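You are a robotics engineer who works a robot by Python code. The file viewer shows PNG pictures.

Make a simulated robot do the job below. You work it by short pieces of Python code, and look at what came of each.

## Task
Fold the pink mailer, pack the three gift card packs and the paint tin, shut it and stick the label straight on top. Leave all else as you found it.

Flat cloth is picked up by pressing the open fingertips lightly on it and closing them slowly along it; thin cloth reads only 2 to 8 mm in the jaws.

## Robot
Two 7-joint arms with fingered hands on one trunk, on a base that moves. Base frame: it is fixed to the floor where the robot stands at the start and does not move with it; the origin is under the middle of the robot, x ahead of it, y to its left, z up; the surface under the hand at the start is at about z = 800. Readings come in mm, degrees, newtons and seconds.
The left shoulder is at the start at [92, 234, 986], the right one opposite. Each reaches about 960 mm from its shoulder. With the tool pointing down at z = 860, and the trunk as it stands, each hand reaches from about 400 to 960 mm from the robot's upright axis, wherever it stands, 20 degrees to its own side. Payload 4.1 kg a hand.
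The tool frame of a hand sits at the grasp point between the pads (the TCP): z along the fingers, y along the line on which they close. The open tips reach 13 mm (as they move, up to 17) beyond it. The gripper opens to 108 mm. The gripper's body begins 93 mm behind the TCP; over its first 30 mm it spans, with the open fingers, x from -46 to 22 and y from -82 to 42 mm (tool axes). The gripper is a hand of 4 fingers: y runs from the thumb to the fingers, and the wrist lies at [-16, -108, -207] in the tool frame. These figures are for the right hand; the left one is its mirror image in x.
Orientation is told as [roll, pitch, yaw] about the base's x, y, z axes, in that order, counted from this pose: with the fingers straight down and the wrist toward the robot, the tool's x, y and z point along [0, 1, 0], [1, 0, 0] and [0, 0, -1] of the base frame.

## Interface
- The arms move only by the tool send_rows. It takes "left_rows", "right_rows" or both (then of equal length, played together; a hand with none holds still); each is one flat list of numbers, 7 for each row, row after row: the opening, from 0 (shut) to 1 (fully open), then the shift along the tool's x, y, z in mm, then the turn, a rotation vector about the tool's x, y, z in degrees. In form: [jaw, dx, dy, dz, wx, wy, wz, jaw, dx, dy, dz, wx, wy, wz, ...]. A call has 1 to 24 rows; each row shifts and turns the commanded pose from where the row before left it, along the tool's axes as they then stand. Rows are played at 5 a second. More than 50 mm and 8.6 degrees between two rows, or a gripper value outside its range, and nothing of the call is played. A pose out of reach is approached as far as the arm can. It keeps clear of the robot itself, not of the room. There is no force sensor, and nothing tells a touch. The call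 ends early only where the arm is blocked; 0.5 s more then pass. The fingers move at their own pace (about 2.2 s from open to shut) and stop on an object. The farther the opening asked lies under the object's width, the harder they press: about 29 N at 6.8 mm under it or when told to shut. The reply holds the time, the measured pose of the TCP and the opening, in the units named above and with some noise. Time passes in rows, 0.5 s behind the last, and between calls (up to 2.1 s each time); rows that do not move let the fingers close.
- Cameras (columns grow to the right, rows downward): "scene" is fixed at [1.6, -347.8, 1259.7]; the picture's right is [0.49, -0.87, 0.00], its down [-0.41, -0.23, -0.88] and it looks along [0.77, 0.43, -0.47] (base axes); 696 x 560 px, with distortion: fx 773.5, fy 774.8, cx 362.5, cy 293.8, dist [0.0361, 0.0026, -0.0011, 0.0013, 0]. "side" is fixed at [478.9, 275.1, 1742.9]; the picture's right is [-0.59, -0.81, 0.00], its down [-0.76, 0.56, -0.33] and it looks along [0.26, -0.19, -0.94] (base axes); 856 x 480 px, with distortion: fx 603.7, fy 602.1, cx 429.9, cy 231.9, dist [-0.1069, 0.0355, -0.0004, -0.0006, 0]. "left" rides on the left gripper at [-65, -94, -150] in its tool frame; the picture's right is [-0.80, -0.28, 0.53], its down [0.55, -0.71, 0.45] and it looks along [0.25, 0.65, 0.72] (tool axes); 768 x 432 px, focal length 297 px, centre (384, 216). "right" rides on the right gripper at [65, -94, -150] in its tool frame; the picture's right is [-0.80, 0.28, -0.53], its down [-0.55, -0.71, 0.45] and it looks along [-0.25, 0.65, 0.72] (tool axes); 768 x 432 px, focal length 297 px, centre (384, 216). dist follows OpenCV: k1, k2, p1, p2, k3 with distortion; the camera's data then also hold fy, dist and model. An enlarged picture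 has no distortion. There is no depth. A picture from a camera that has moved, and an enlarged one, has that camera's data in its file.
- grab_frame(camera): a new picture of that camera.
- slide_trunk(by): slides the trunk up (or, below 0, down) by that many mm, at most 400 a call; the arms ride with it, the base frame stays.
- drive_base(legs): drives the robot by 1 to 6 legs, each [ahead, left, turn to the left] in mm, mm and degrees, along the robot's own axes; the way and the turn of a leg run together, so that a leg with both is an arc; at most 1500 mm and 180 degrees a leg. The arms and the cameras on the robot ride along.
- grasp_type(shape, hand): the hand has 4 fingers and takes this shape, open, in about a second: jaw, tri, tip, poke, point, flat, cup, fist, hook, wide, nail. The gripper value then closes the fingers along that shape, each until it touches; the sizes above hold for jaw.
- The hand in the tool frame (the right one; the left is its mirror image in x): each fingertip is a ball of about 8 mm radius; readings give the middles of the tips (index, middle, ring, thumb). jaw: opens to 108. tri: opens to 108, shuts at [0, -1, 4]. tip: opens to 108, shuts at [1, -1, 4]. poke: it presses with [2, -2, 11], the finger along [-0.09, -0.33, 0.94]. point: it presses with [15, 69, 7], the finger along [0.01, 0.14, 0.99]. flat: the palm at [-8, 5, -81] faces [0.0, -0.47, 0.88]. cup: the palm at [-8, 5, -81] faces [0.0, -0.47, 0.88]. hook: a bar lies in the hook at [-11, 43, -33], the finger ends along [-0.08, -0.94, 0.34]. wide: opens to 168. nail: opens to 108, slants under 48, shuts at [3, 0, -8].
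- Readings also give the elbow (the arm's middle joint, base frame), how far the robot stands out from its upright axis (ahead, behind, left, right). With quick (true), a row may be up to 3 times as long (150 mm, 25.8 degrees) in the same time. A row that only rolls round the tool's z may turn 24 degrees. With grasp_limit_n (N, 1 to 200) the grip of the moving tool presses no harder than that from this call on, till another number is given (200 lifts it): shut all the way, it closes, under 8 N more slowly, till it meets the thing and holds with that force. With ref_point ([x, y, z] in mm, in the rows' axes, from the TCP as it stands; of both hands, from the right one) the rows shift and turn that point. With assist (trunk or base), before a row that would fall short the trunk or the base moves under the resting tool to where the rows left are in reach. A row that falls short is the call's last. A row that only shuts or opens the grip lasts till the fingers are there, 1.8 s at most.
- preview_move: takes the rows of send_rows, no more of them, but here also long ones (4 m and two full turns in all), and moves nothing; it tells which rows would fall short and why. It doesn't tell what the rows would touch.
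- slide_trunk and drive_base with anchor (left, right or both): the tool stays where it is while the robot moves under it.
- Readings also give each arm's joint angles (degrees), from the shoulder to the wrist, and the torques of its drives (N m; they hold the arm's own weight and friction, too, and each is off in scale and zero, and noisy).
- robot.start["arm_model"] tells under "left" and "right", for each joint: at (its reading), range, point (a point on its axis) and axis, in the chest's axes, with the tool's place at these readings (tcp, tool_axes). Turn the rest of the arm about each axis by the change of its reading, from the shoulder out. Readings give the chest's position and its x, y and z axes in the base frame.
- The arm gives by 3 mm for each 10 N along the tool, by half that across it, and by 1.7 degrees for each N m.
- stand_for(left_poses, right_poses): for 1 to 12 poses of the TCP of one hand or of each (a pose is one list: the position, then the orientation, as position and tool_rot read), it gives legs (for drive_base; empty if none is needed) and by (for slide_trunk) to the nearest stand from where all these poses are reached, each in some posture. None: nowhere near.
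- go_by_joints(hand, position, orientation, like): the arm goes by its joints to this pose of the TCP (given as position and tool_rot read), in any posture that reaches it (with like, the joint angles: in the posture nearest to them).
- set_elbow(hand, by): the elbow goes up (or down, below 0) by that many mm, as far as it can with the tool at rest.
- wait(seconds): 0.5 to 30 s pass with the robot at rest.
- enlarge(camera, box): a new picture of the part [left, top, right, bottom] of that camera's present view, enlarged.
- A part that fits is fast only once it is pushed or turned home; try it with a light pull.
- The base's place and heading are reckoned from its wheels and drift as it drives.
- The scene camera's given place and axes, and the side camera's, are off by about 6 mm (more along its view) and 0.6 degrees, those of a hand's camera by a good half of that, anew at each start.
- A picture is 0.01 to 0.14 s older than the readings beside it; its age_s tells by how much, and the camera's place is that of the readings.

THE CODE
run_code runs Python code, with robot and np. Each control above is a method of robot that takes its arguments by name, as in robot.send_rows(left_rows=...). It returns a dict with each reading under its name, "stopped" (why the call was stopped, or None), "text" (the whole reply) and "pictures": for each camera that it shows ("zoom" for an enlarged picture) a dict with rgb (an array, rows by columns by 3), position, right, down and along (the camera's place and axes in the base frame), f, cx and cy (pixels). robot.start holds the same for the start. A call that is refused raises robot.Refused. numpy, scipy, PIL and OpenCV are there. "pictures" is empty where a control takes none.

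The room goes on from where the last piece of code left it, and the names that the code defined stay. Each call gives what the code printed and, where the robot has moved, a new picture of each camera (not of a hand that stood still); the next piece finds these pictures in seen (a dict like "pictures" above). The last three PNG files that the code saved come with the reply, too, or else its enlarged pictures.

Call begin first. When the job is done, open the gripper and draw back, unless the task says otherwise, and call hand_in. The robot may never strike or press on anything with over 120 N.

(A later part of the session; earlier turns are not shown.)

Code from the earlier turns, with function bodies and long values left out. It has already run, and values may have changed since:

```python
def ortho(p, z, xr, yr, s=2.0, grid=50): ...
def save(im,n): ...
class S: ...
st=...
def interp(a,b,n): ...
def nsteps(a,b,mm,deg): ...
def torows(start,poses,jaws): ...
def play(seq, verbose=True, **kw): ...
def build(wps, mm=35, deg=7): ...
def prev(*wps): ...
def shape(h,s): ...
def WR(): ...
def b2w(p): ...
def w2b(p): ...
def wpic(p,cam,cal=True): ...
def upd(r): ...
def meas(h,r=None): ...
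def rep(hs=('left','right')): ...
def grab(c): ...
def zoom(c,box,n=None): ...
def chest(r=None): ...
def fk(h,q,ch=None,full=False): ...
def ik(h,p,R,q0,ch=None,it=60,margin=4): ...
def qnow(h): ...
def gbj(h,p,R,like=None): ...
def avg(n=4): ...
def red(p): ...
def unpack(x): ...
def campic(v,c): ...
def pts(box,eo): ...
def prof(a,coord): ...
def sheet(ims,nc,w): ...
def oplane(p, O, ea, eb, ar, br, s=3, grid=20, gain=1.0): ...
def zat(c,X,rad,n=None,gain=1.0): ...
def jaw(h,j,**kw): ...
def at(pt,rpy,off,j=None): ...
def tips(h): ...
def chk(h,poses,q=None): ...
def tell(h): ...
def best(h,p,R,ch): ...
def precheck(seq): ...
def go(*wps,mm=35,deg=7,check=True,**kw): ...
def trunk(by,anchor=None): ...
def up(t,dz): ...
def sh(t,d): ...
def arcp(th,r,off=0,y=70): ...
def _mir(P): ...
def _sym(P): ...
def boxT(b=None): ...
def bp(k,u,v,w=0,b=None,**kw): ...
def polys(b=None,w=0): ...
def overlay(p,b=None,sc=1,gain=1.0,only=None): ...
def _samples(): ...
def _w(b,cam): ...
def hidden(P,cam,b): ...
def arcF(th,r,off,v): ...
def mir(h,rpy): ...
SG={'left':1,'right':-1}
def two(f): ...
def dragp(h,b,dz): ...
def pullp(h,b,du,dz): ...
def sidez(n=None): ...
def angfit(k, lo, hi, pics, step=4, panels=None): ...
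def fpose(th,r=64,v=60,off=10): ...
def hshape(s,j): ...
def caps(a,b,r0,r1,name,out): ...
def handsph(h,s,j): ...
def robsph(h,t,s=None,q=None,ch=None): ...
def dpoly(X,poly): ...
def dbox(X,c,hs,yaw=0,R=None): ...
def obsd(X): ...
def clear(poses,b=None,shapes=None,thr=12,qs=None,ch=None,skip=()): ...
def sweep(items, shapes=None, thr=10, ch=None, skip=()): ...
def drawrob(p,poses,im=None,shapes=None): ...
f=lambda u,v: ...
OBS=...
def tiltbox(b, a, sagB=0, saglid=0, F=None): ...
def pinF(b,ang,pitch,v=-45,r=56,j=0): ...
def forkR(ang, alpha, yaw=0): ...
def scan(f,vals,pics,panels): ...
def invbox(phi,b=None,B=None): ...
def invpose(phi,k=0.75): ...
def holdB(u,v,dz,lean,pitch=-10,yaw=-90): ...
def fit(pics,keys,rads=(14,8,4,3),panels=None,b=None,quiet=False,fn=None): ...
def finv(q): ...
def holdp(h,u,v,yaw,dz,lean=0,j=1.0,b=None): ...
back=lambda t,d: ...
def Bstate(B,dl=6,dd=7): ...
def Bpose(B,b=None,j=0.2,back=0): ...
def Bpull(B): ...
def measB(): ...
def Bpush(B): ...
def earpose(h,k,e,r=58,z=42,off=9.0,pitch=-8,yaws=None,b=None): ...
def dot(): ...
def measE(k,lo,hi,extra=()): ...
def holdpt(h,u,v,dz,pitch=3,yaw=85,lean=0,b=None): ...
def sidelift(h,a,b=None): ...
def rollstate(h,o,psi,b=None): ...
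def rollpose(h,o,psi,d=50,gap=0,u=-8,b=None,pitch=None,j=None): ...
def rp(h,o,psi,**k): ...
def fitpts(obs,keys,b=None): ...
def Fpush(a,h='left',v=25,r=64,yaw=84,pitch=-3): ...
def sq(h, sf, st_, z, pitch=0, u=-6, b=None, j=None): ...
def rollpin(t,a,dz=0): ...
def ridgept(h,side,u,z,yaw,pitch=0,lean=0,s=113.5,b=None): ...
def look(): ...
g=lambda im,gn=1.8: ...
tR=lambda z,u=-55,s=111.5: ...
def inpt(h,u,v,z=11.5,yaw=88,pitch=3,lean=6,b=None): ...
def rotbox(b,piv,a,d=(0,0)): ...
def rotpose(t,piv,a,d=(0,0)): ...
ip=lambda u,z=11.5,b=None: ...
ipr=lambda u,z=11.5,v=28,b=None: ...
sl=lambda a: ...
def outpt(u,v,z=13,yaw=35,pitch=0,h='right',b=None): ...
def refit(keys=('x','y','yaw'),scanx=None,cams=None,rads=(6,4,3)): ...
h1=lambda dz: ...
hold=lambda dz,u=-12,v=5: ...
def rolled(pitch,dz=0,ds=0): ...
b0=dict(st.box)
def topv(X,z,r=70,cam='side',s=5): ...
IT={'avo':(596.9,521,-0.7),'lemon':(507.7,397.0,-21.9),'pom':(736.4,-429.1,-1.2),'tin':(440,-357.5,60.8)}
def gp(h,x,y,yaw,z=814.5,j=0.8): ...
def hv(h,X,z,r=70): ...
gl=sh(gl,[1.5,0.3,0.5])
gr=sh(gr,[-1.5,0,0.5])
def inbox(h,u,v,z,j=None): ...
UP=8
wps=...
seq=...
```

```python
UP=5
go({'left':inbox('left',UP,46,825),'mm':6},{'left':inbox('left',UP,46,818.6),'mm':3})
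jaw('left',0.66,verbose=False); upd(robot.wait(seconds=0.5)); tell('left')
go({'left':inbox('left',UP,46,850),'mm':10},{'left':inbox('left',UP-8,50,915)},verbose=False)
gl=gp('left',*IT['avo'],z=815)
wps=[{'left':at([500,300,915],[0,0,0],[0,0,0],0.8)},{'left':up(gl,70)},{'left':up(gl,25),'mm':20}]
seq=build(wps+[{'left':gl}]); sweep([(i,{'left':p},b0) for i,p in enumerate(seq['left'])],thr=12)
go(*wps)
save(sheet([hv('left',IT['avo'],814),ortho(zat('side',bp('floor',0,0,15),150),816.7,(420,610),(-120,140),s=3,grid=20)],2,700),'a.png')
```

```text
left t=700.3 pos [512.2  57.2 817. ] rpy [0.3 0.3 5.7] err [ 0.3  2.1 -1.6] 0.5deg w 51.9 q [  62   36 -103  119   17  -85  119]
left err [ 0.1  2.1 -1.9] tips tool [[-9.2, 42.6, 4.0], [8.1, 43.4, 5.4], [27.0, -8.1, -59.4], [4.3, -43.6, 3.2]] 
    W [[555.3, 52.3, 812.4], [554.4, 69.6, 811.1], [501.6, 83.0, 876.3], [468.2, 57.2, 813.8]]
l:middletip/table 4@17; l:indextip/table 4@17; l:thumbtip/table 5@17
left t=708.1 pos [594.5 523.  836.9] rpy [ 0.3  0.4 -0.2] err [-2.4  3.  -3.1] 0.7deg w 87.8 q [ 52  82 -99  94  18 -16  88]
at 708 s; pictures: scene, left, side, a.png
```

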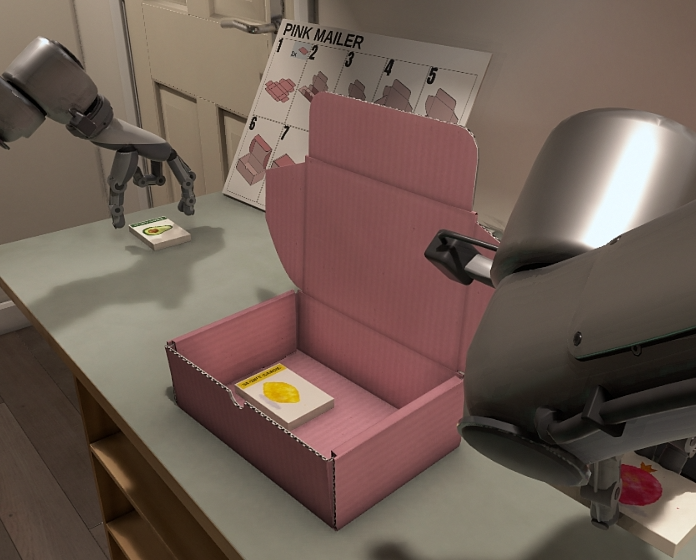

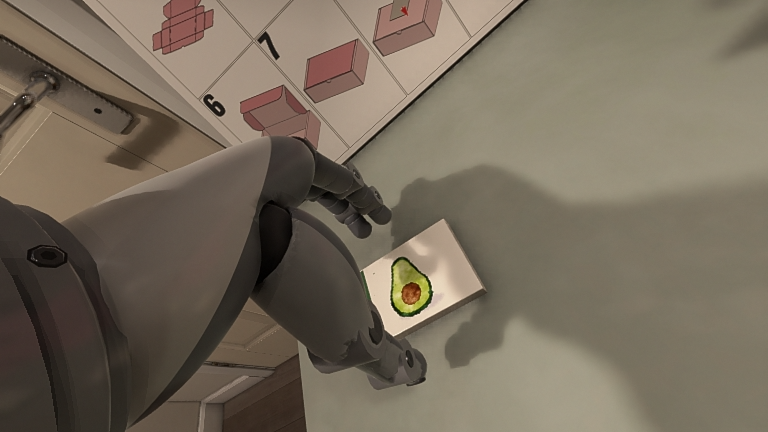

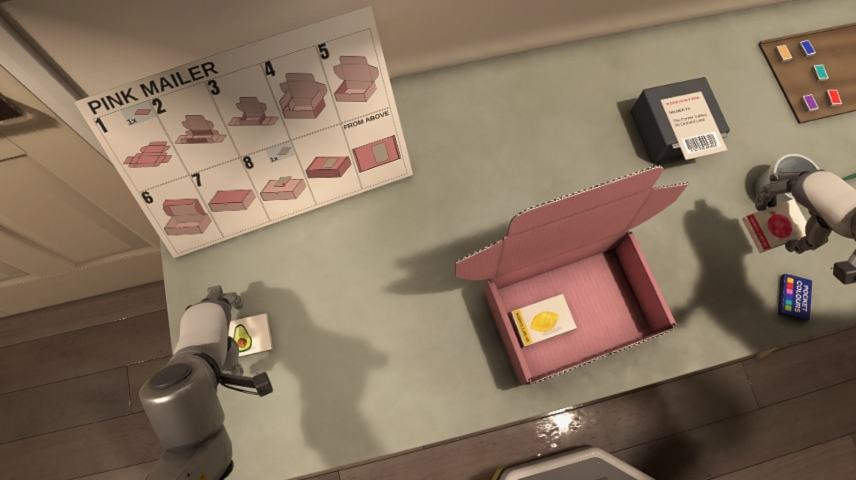

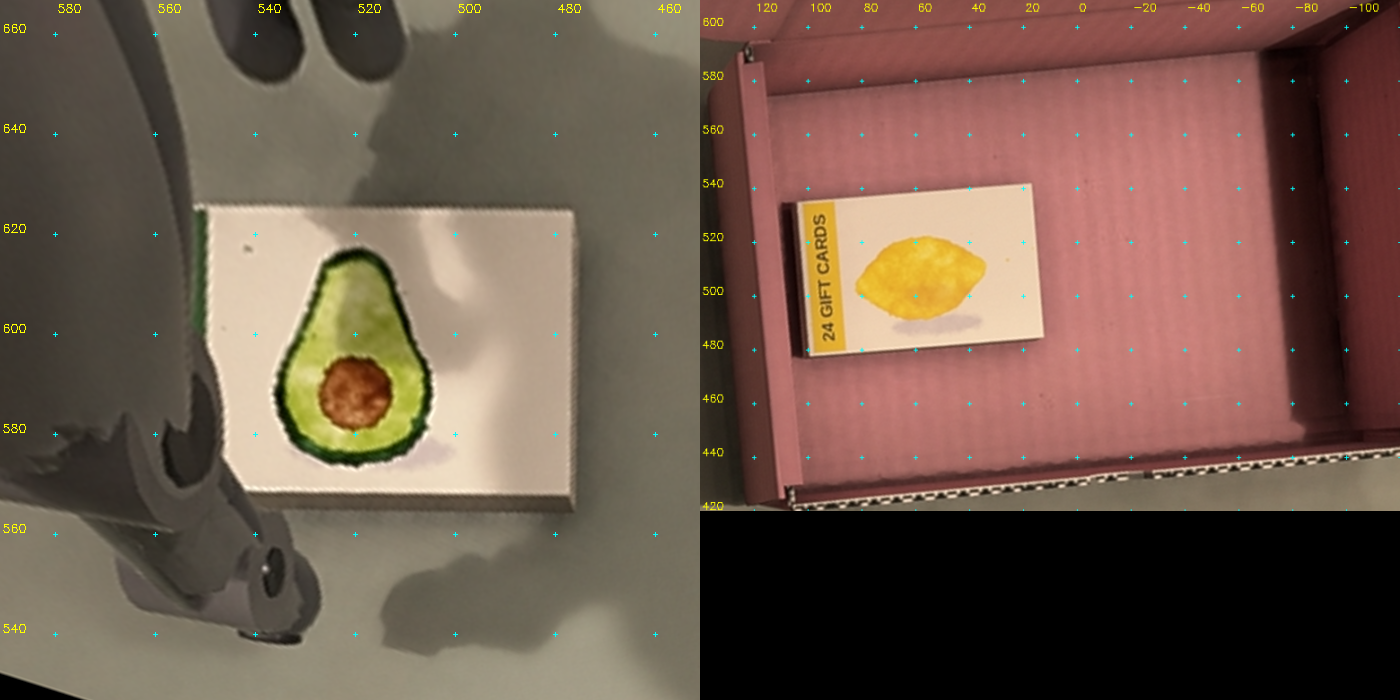

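```python
gl=sh(gl,[2,-2.5,2])
go({'left':gl,'mm':6}); jaw('left',0.3,grasp_limit_n=10,verbose=False); upd(robot.wait(seconds=1.0)); print(st.last['left_gripper_width'])
go({'left':up(st.cmd['left'],30),'mm':8},{'left':up(st.cmd['left'],100),'mm':20})
del OBS['avo']
wps=[{'right':inbox('right',UP-8,-170,925),'mm':25},{'right':inbox('right',UP-5,-45,915),'mm':25},{'right':inbox('right',UP-2,-45,835),'mm':15}]
seq=build(wps+[{'right':inbox('right',UP-2,-45,817.7)},{'right':inbox('right',UP-2,-45,817.7,0.68)},{'right':inbox('right',UP-2,-45,915)}]); sweep([(i,{'right':q},b0) for i,q in enumerate(seq['right'])],thr=15)
go(*wps)
```

```text
left t=710.1 pos [596.1 518.7 815.3] rpy [ 0.2  0.3 -0.7] err [-2.8  1.2 -1.7] 0.4deg w 87.8 q [ 48  80 -96  92  16 -15  88]
51.2
left t=715.1 pos [597.8 518.3 915.5] rpy [ 0.1  0.3 -0.7] err [-1.1  0.8 -1.5] 0.3deg w 42.7 q [  68   89 -110  104   31  -18   79]
r:indextip/floor 4@18; r:middletip/floor 4@18; r:thumbtip/floor 4@18; r:middletip/table 6@18; r:indextip/table 6@18; r:thumbtip/table 7@18; r:middle1/B 10@19; r:middle2/B 10@19; r:middletip/B 13@19; r:middle1/lid 13@20; r:middle2/lid 13@20
right t=719.9 pos [519.7 -35.7 836.6] rpy [0.  0.  5.2] err [ 1.4 -2.   1.6] 0.2deg w 51.8 q [  73   37 -113  120   17  -73  121]
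at 720 s; pictures: scene, right, left, side
```

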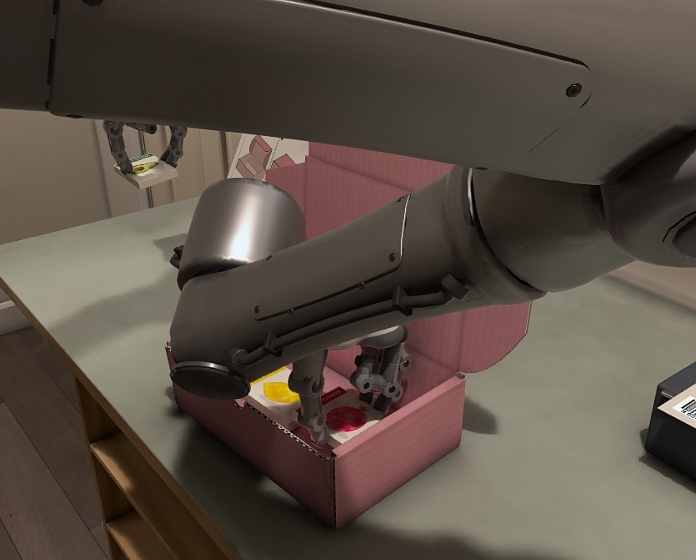

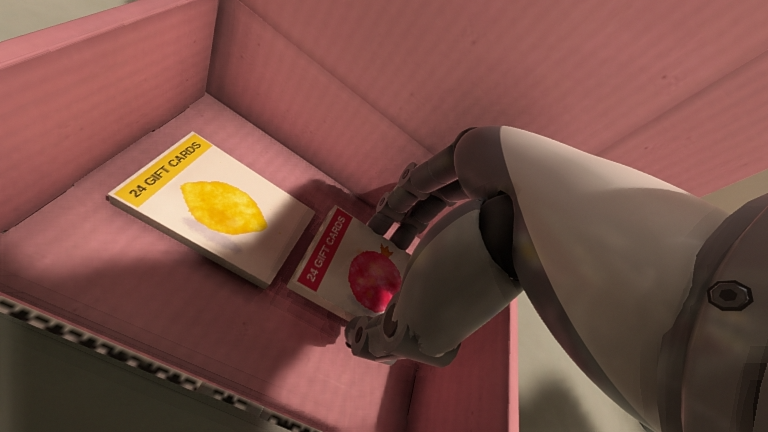

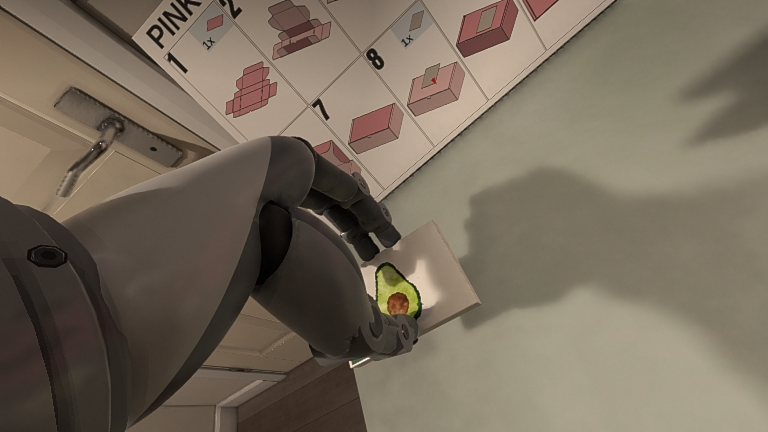

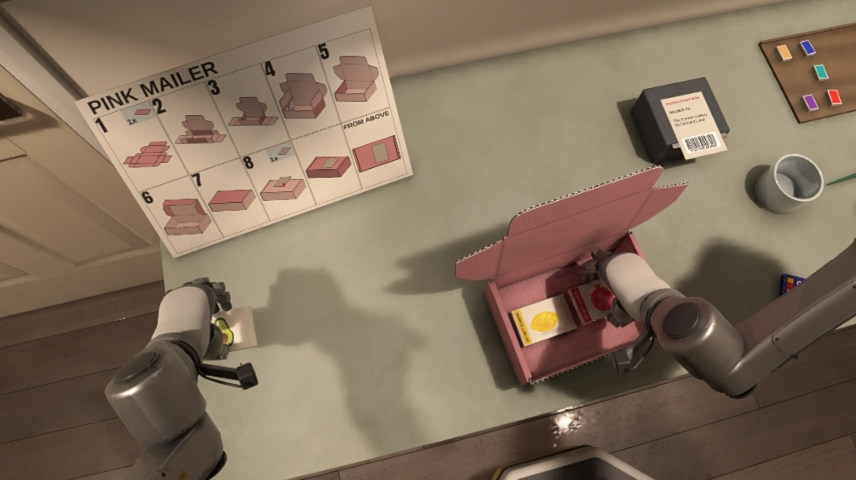

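```python
go({'left':up(gl,25)[:2],'mm':25},{'left':up(gl,8)[:2],'mm':6},check=False)
tell('left'); print(st.last['left_gripper_width'])
z=zat('scene',[597,521,815],60,'a.png',1.3); z=zat('left',[597,521,815],50,'b.png',1.3)
```

```text
left t=721.6 pos [595.7 520.4 824.7] rpy [ 0.1  0.3 -0.7] err [-3.1  2.9 -0.3] 0.3deg w 41.8 q [ 51  81 -98  94  17 -15  88]
left err [-3.1  2.9 -0.3] tips tool [[-10.8, 29.0, 5.6], [10.3, 27.5, 4.5], [27.5, -3.7, -70.7], [3.2, -32.4, 3.2]] 
    W [[624.6, 509.2, 818.9], [623.3, 530.3, 820.1], [592.7, 547.8, 895.5], [563.4, 524.0, 821.7]]
41.8
at 722 s; pictures: scene, left, side, a.png, b.png
```

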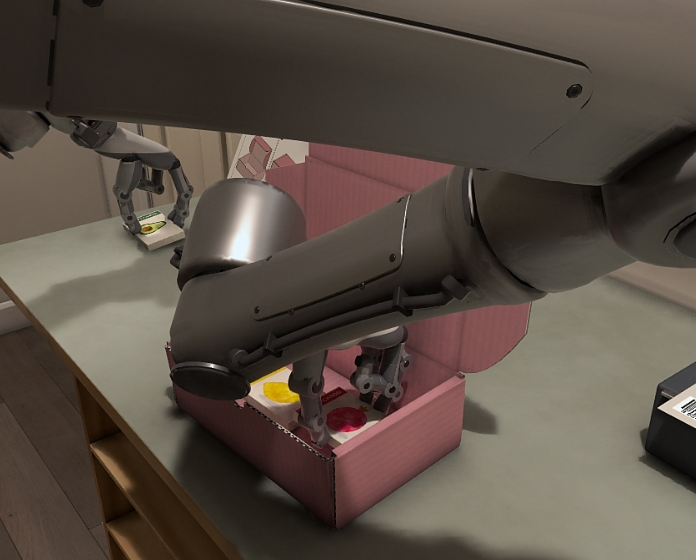

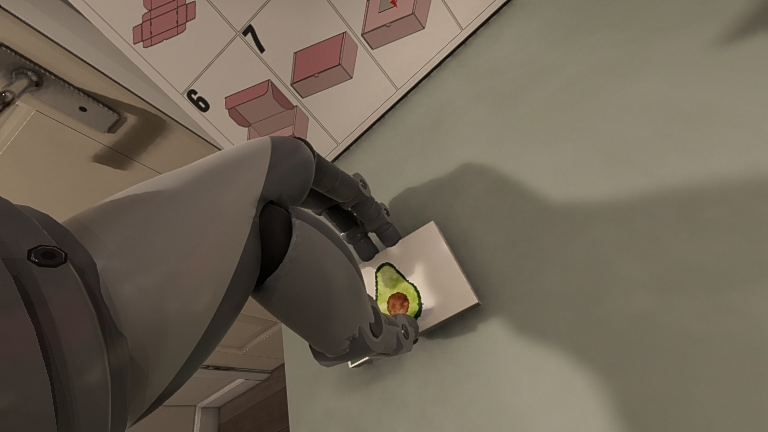

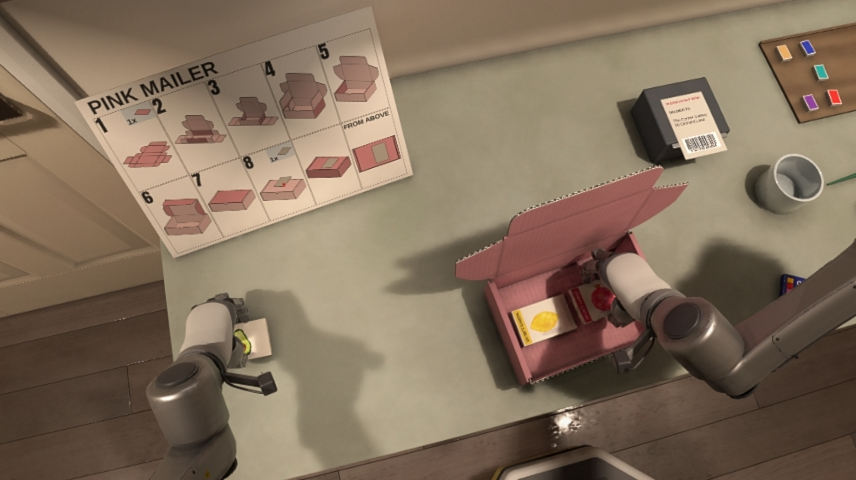

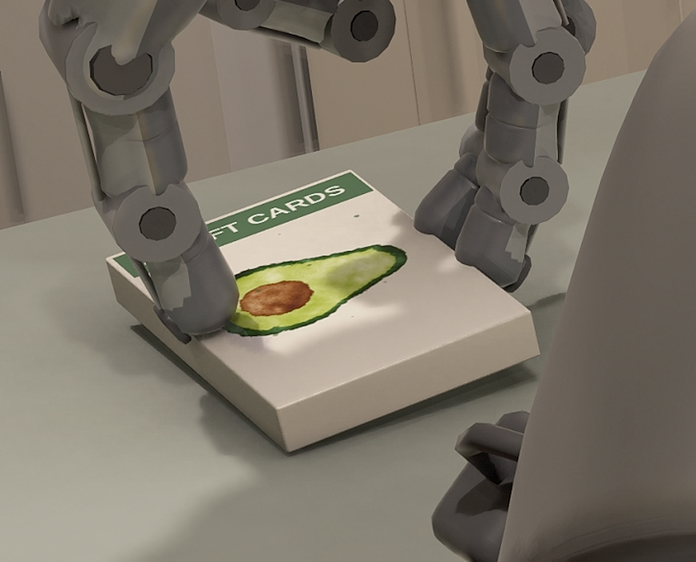

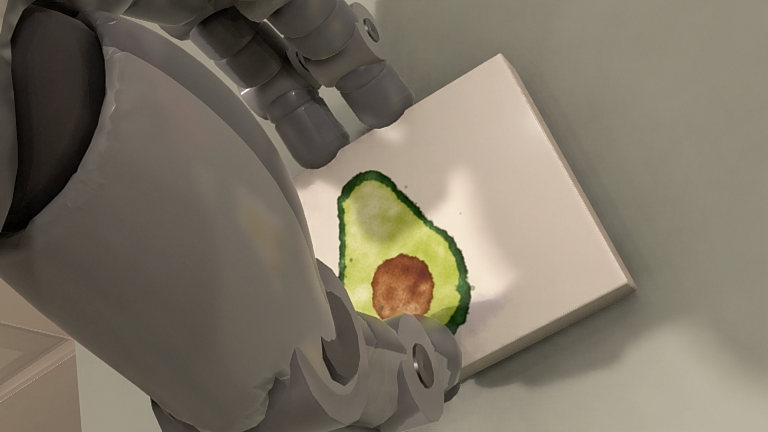

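```python
go({'left':up(gl,4)[:2],'right':inbox('right',UP-2,-44,822),'mm':3},{'right':inbox('right',UP-2,-44,816),'mm':2})
go({'left':(None,None,0.8),'right':(None,None,0.66)},verbose=False); upd(robot.wait(seconds=0.5))
go({'left':up(gl,25),'right':inbox('right',UP-2,-44,850),'mm':10},{'right':inbox('right',UP-10,-50,915)})
gr=gp('right',*IT['tin'],z=814.5,j=0.75)
wps=[{'right':at([490,-260,915],[0,0,35],[0,0,0],0.75)},{'right':up(gr,70)},{'right':up(gr,25),'mm':20}]
seq=build(wps+[{'right':gr}]); sweep([(i,{'right':p},b0) for i,p in enumerate(seq['right'])],thr=12)
go(*wps)
save(sheet([hv('left',IT['avo'],812),hv('right',IT['tin'],814)],2,700),'a.png')
z=zat('right',[440,-357,808],45,'b.png',1.5)
```

```text
left t=723.7 pos [597.  520.9 821.3] rpy [ 0.   0.3 -0.7] err [-1.8  3.4  0.3] 0.3deg w 41.8 q [ 50  81 -98  93  17 -15  88]
right t=723.7 pos [521.4 -32.4 816.6] rpy [ 0.1 -0.2  5.3] err [3.2 0.3 0.6] 0.3deg w 52.1 q [  71   36 -113  118   16  -73  121]
left t=727.8 pos [595.2 518.5 841.5] rpy [ 0.2  0.2 -0.9] err [-3.7  1.  -0.5] 0.3deg w 89.0 q [ 53  82 -99  95  18 -16  87]
right t=727.8 pos [512.  -41.1 913.5] rpy [ 0.2 -0.1  5.3] err [ 1.2 -1.7 -1.5] 0.3deg w 71.7 q [  80   42 -110  130   24  -77  120]
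r:middletip/table 3@14; r:indextip/table 3@14; r:thumbtip/table 4@14
right t=731.2 pos [ 439.1 -358.3  838.5] rpy [ 0.1 -0.3 60.6] err [ 0.  -1.3 -1. ] 0.4deg w 80.5 q [  56   87 -112  112   -4    8   60]
at 731 s; pictures: scene, right, left, side, a.png, b.png
```

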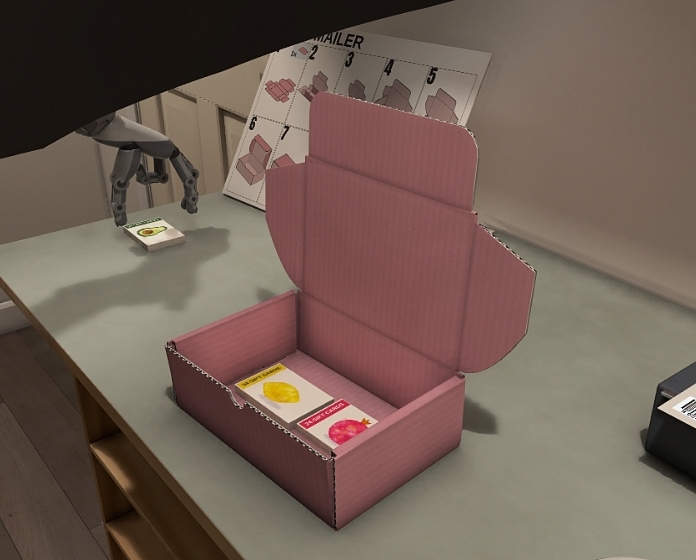

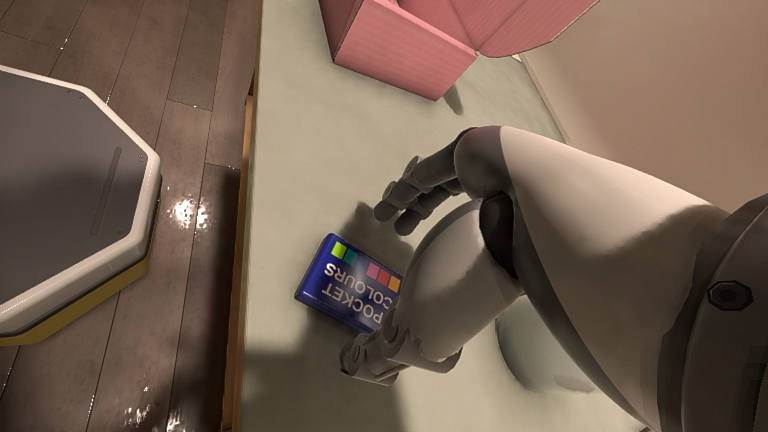

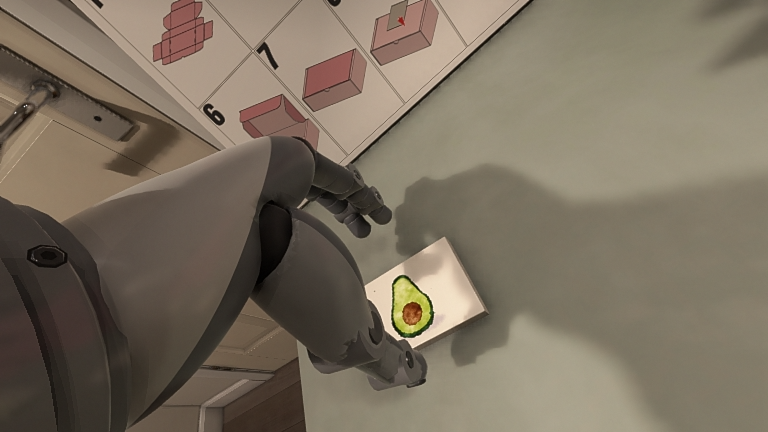

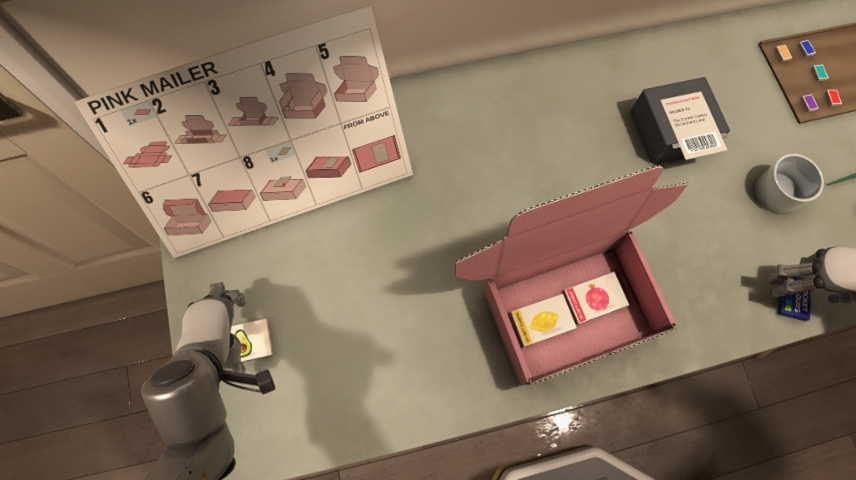

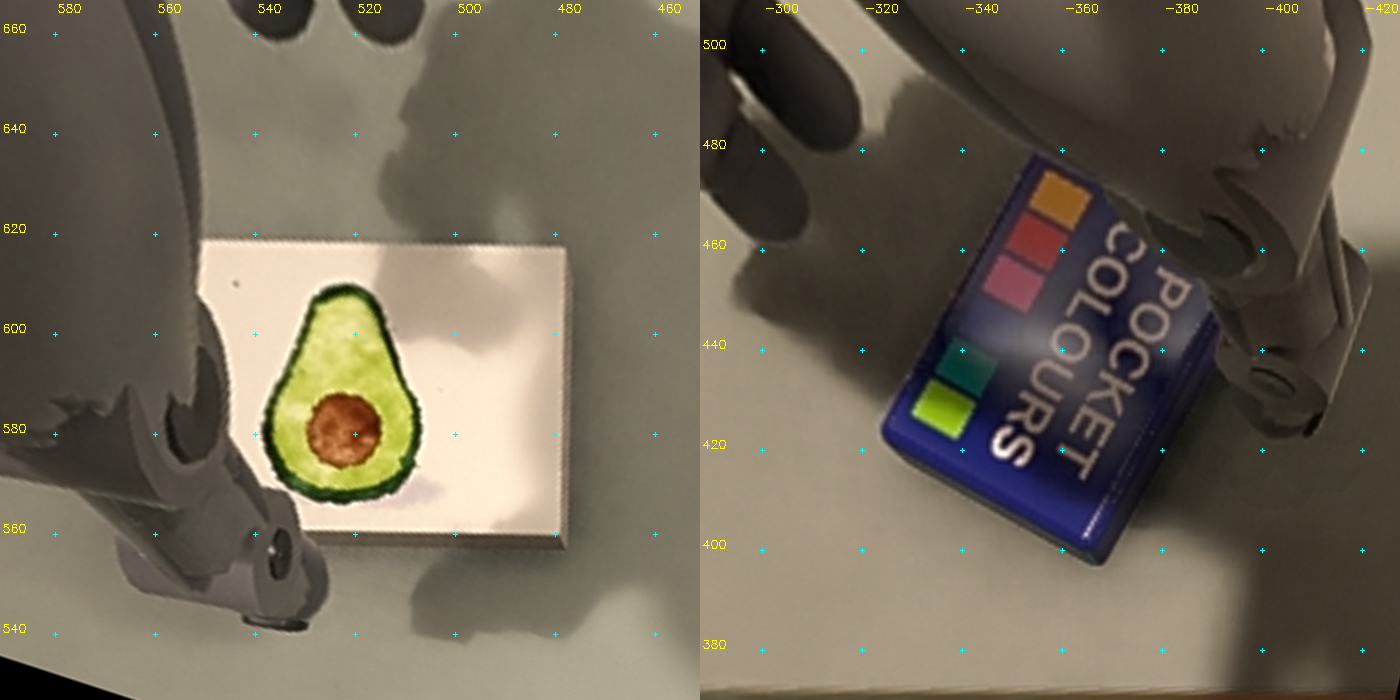

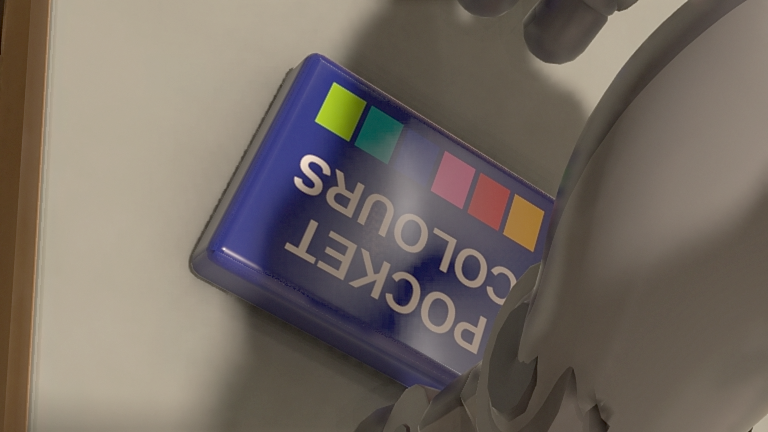

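```python
gl=sh(gp('left',589.2,521.5,-1,z=813.2),[2.5,-1.5,0]); gr=sh(gp('right',441,-360,60.8,z=813.7,j=0.75),[0,1,0])
go({'left':up(gl,20),'right':up(gr,20)},{'left':up(gl,4),'right':up(gr,4),'mm':6},{'left':gl,'right':gr,'mm':2})
go({'left':(None,None,0.3),'right':(None,None,0.25)},grasp_limit_n=10); upd(robot.wait(seconds=1.0))
print(st.last['left_gripper_width'],st.last['right_gripper_width'])
go({'left':up(st.cmd['left'],12),'right':up(st.cmd['right'],12),'mm':4}); upd(robot.wait(seconds=2.0))
print(st.last['left_gripper_width'],st.last['right_gripper_width'])
a=zat('scene',[590,521,820],60); b=zat('right',[441,-360,820],50); save(sheet([g(a['rgb'],1.3),g(b['rgb'],1.3)],2,700),'a.png')
```

```text
left t=733.2 pos [590.1 519.4 813.2] rpy [ 0.3  0.1 -0.7] err [-1.6  0.4 -0. ] 0.4deg w 89.0 q [ 46  80 -94  91  14 -15  89]
right t=733.2 pos [ 440.2 -359.6  812. ] rpy [ 0.1 -0.4 60.6] err [ 0.1 -1.1 -1.7] 0.5deg w 80.5 q [  50   84 -107  109   -3    8   58]
left t=734.9 pos [590.1 519.5 812.9] rpy [ 0.2  0.1 -0.6] err [-1.6  0.5 -0.3] 0.5deg w 52.6 q [ 46  80 -94  91  14 -15  89]
right t=734.9 pos [ 440.8 -357.8  812.9] rpy [ 0.1 -0.4 60.6] err [ 0.6  0.7 -0.8] 0.5deg w 45.3 q [  50   84 -107  109   -3    7   58]
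52.0 45.0
left t=737.0 pos [590.8 520.  823.5] rpy [ 0.3  0.3 -0.7] err [-0.9  1.  -1.7] 0.5deg w 52.0 q [ 48  81 -95  93  15 -15  88]
right t=737.0 pos [ 442.8 -358.5  823.6] rpy [ 0.2 -0.1 60.6] err [ 2.6  0.  -2.1] 0.3deg w 44.6 q [  53   86 -109  110   -3    8   59]
52.0 44.9
at 739 s; pictures: scene, right, left, side, a.png
```

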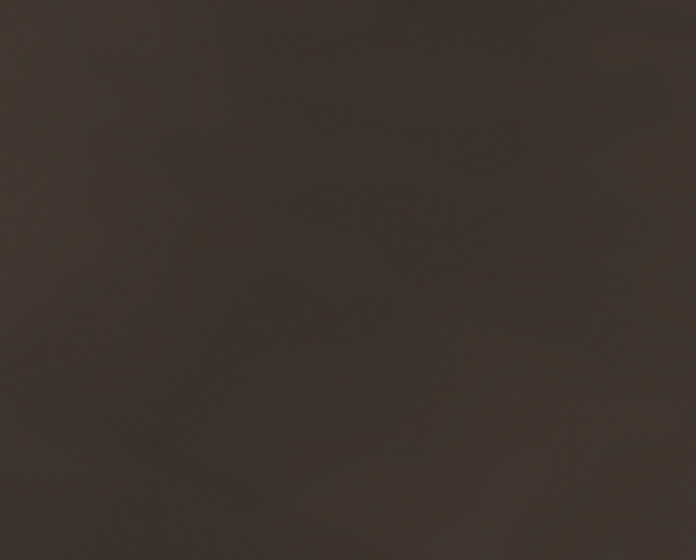

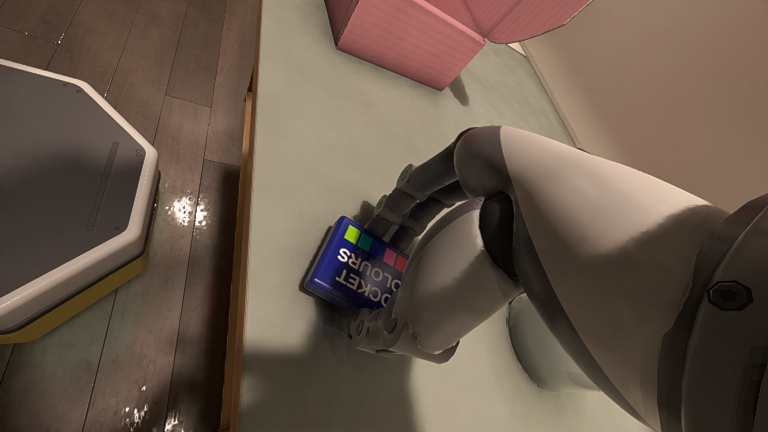

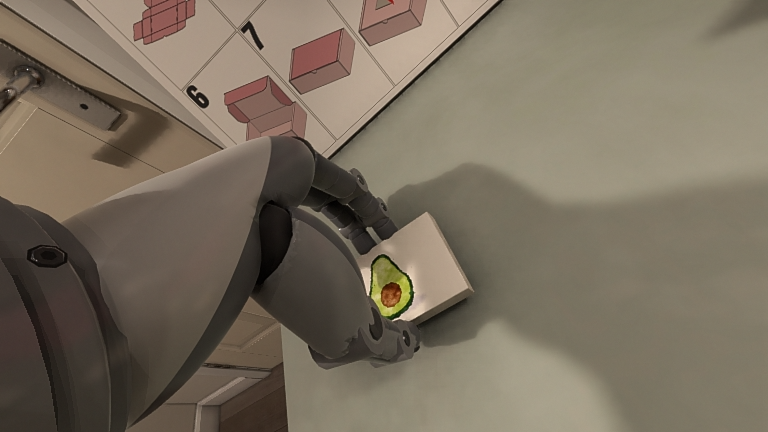

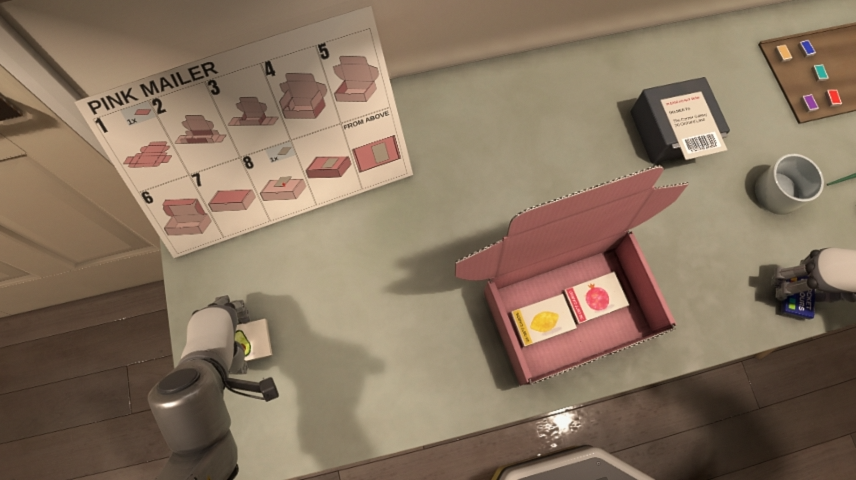

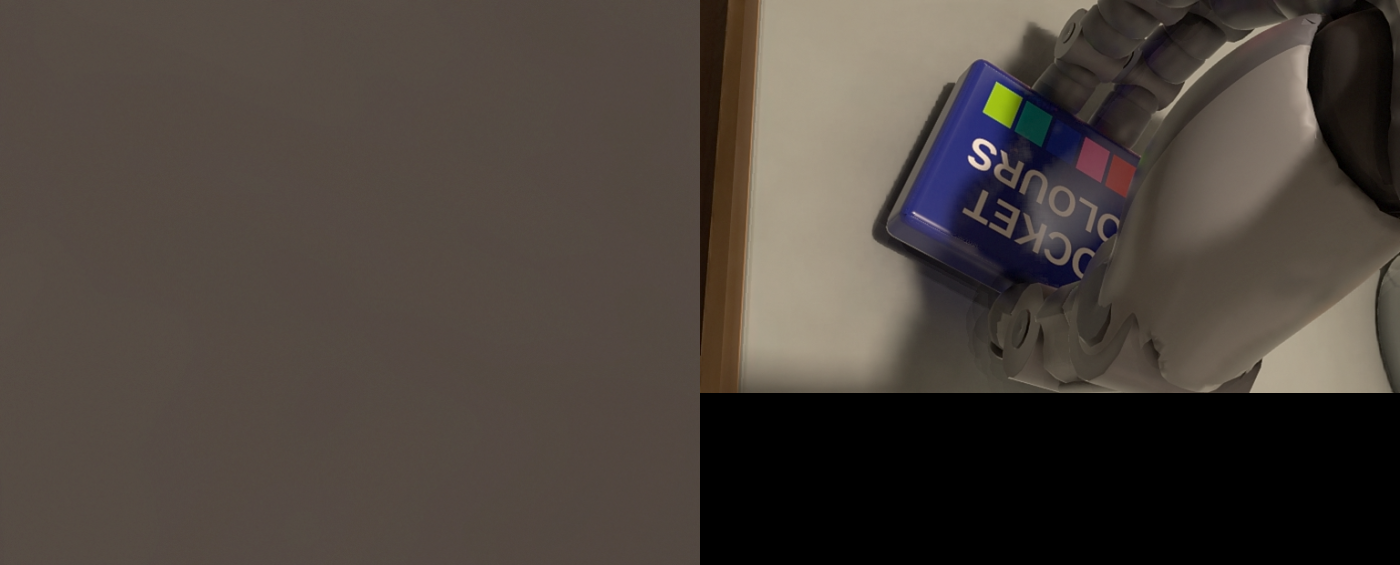

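```python
del OBS['tin']
wps=[{'right':up(st.cmd['right'],90),'mm':20},{'right':at([490,-230,918],[0,0,30],[0,0,0]),'mm':25},{'right':inbox('right',UP-5,-44,915),'mm':25},{'right':inbox('right',UP-2,-44,843),'mm':15}]
go(*wps)
zz=zat('right',bp('floor',0,0,15),70)
save(sheet([ortho(zz,814.7,(440,590),(-100,120),s=4,grid=20),ortho(zat('side',bp('floor',0,0,15),150),814.7,(440,590),(-100,120),s=4,grid=20)],1,880),'a.png')
```

```text
right t=745.1 pos [520.6 -33.5 841.9] rpy [0.1 0.  5.4] err [ 2.4 -0.7 -1.1] 0.1deg w 44.3 q [  79   36 -118  121   18  -71  127]
at 745 s; pictures: scene, right, side, a.png
```

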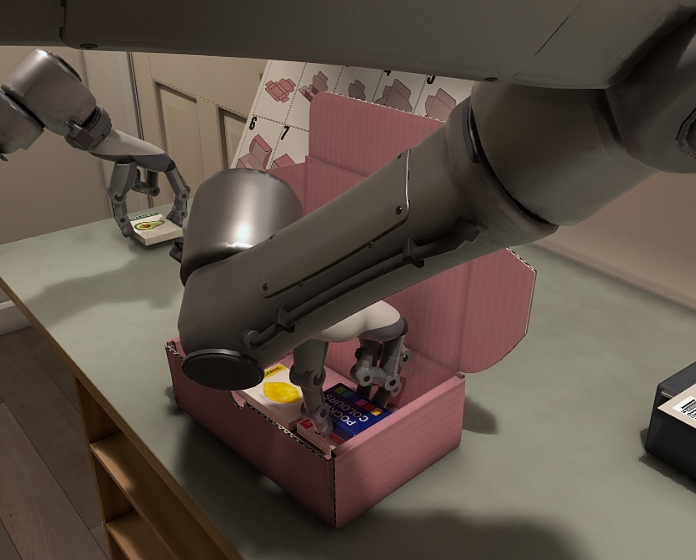

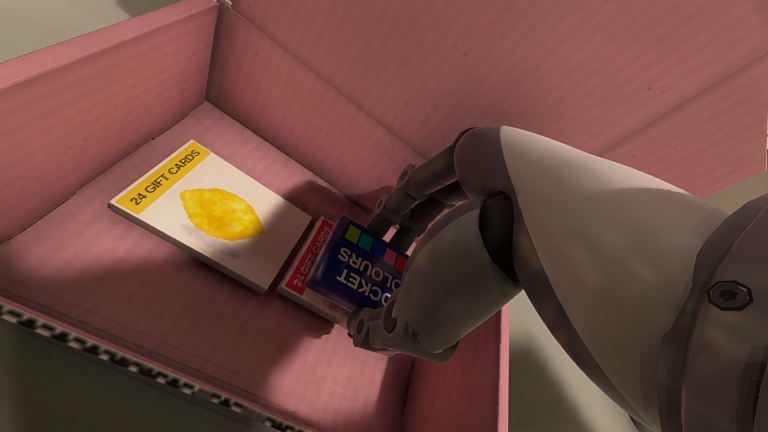

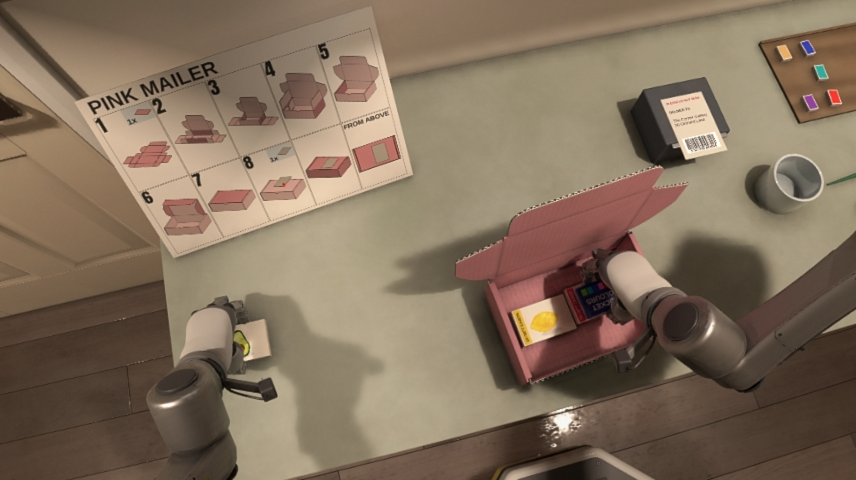

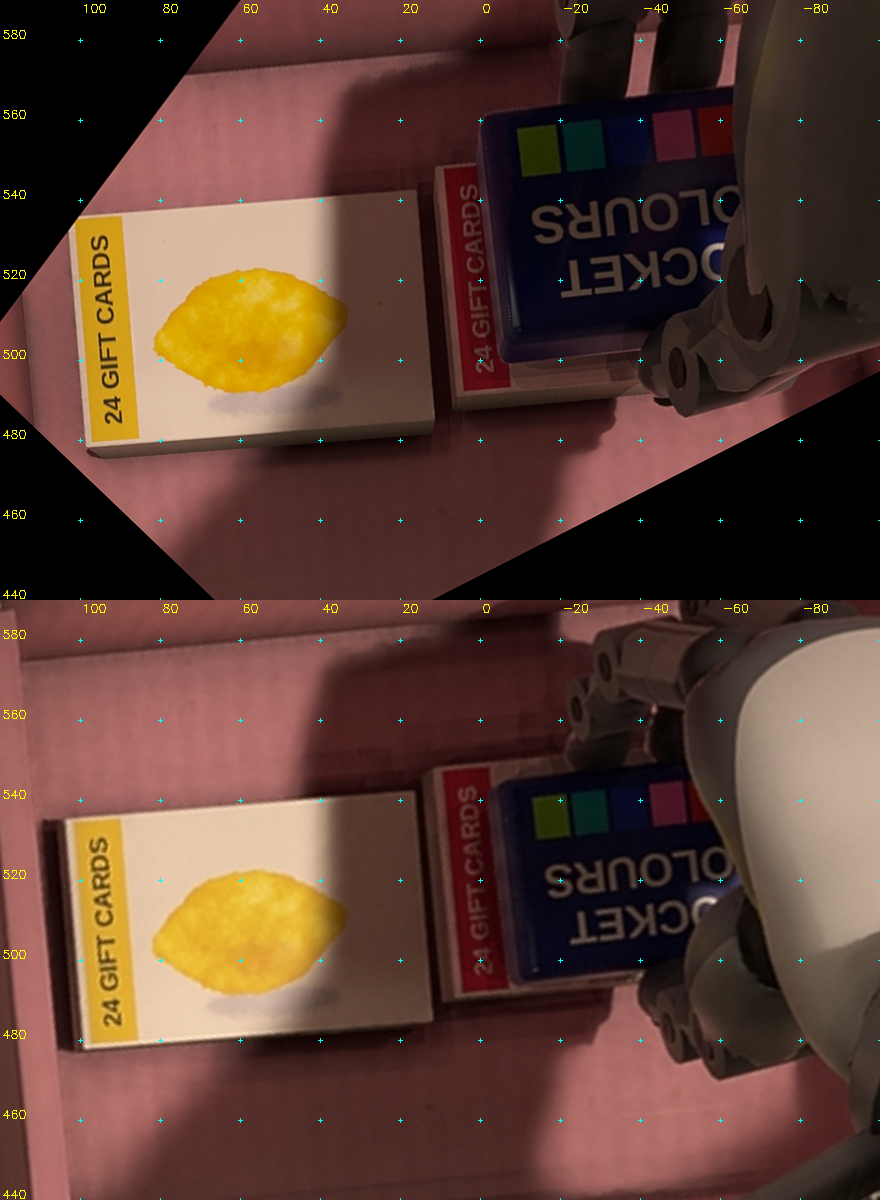

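```python
go({'right':inbox('right',UP,-44,833),'mm':5},{'right':inbox('right',UP,-44,828.3),'mm':2})
jaw('right',0.62,verbose=False); upd(robot.wait(seconds=0.5))
go({'right':inbox('right',UP,-44,860),'mm':10},{'right':inbox('right',UP-8,-50,915)},{'right':at([490,-270,930],[0,0,40],[0,0,0])},verbose=False)
wps=[{'left':up(st.cmd['left'],90),'mm':20},{'left':at([500,290,915],[0,0,3],[0,0,0]),'mm':25},{'left':inbox('left',UP-7,46,915),'mm':25},{'left':inbox('left',UP-2,46,843),'mm':15}]
go(*wps)
```

```text
right t=746.8 pos [522.4 -34.6 827.2] rpy [0.1 0.  5.4] err [ 2.2 -2.1 -1.1] 0.1deg w 44.3 q [  77   35 -119  119   17  -70  126]
left t=760.0 pos [510.7  56.6 841.3] rpy [0.1 0.1 5.3] err [ 0.8  1.7 -1.7] 0.2deg w 51.9 q [  63   37 -102  122   18  -87  119]
at 760 s; pictures: scene, right, left, side
```

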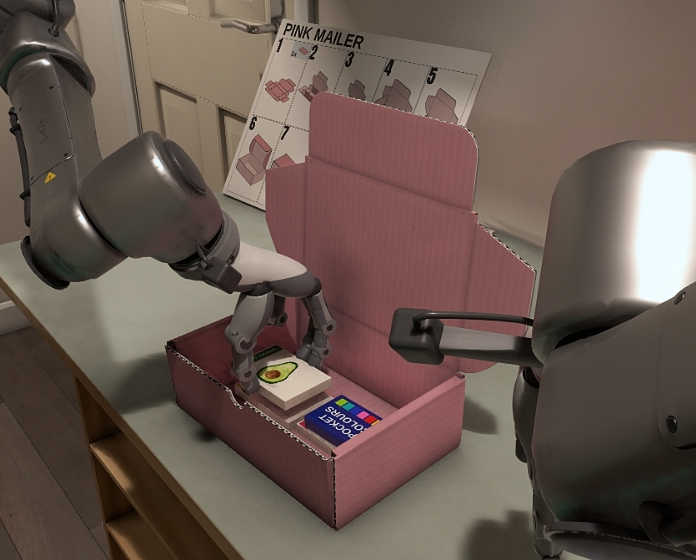

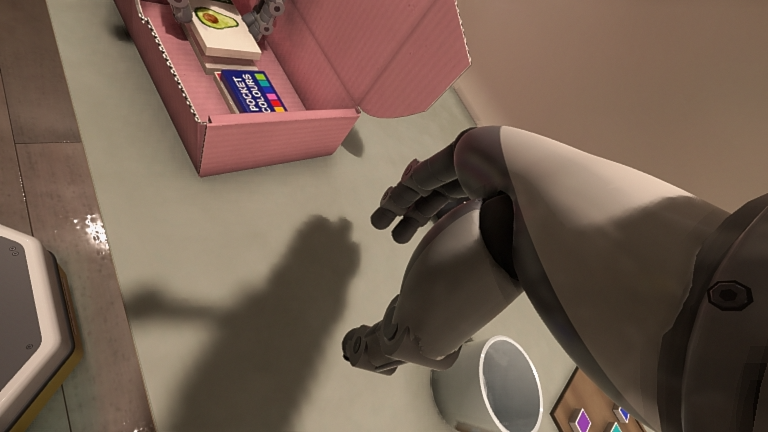

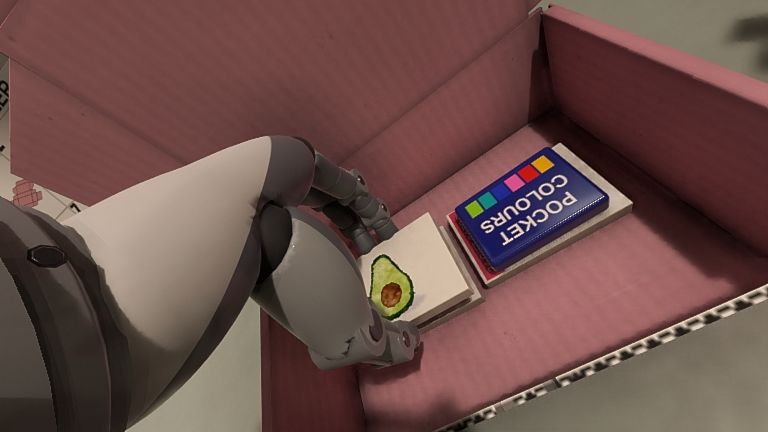

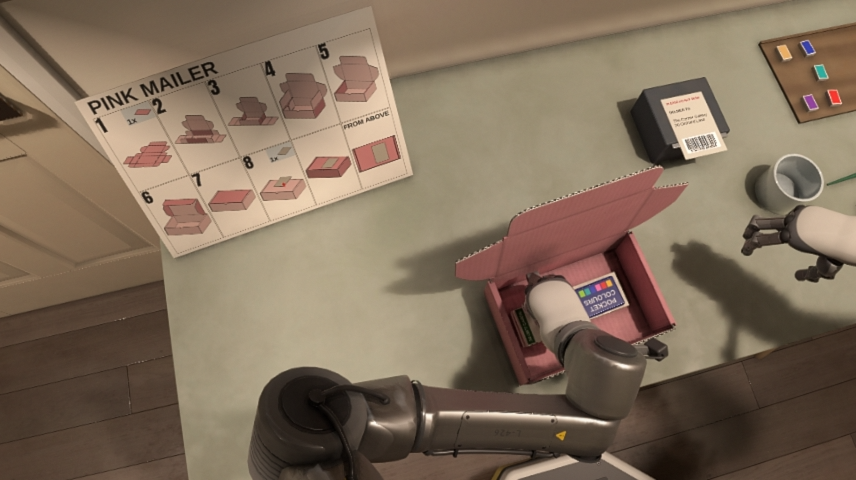

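```python
go({'left':inbox('left',UP,45,834),'mm':5},{'left':inbox('left',UP,45,829),'mm':2})
jaw('left',0.66,verbose=False); upd(robot.wait(seconds=0.5))
go({'left':inbox('left',UP,45,860),'mm':10},{'left':inbox('left',UP-8,50,915)},{'left':at([470,300,930],[0,0,-40],[0,0,0])},verbose=False)
pics=refit(keys=('x','y','yaw','F','B','oL','oR','lid'),rads=(5,4,3)); b0=dict(st.box)
save(ortho(zat('side',bp('floor',0,0,15),150),826.7,(410,620),(-130,150),s=3,grid=20),'a.png')
z=zoom('side',[150,130,420,260],'b.png')
```

```text
left t=761.5 pos [511.8  55.5 828.3] rpy [0.2 0.1 5.3] err [-0.2  1.4 -0.7] 0.3deg w 51.9 q [  62   37 -102  120   17  -86  118]
fit {'x': 510.5, 'y': 9.8, 'yaw': 5.4, 'F': 86.6, 'B': 85.1, 'oL': 89.8, 'oR': 88.3, 'lid': 0.7} n 913 med 0.81 {'F': 112, 'B': 2, 'oL': 81, 'oR': 93, 'lid': 1}
at 767 s; pictures: scene, left, side, a.png, b.png
```

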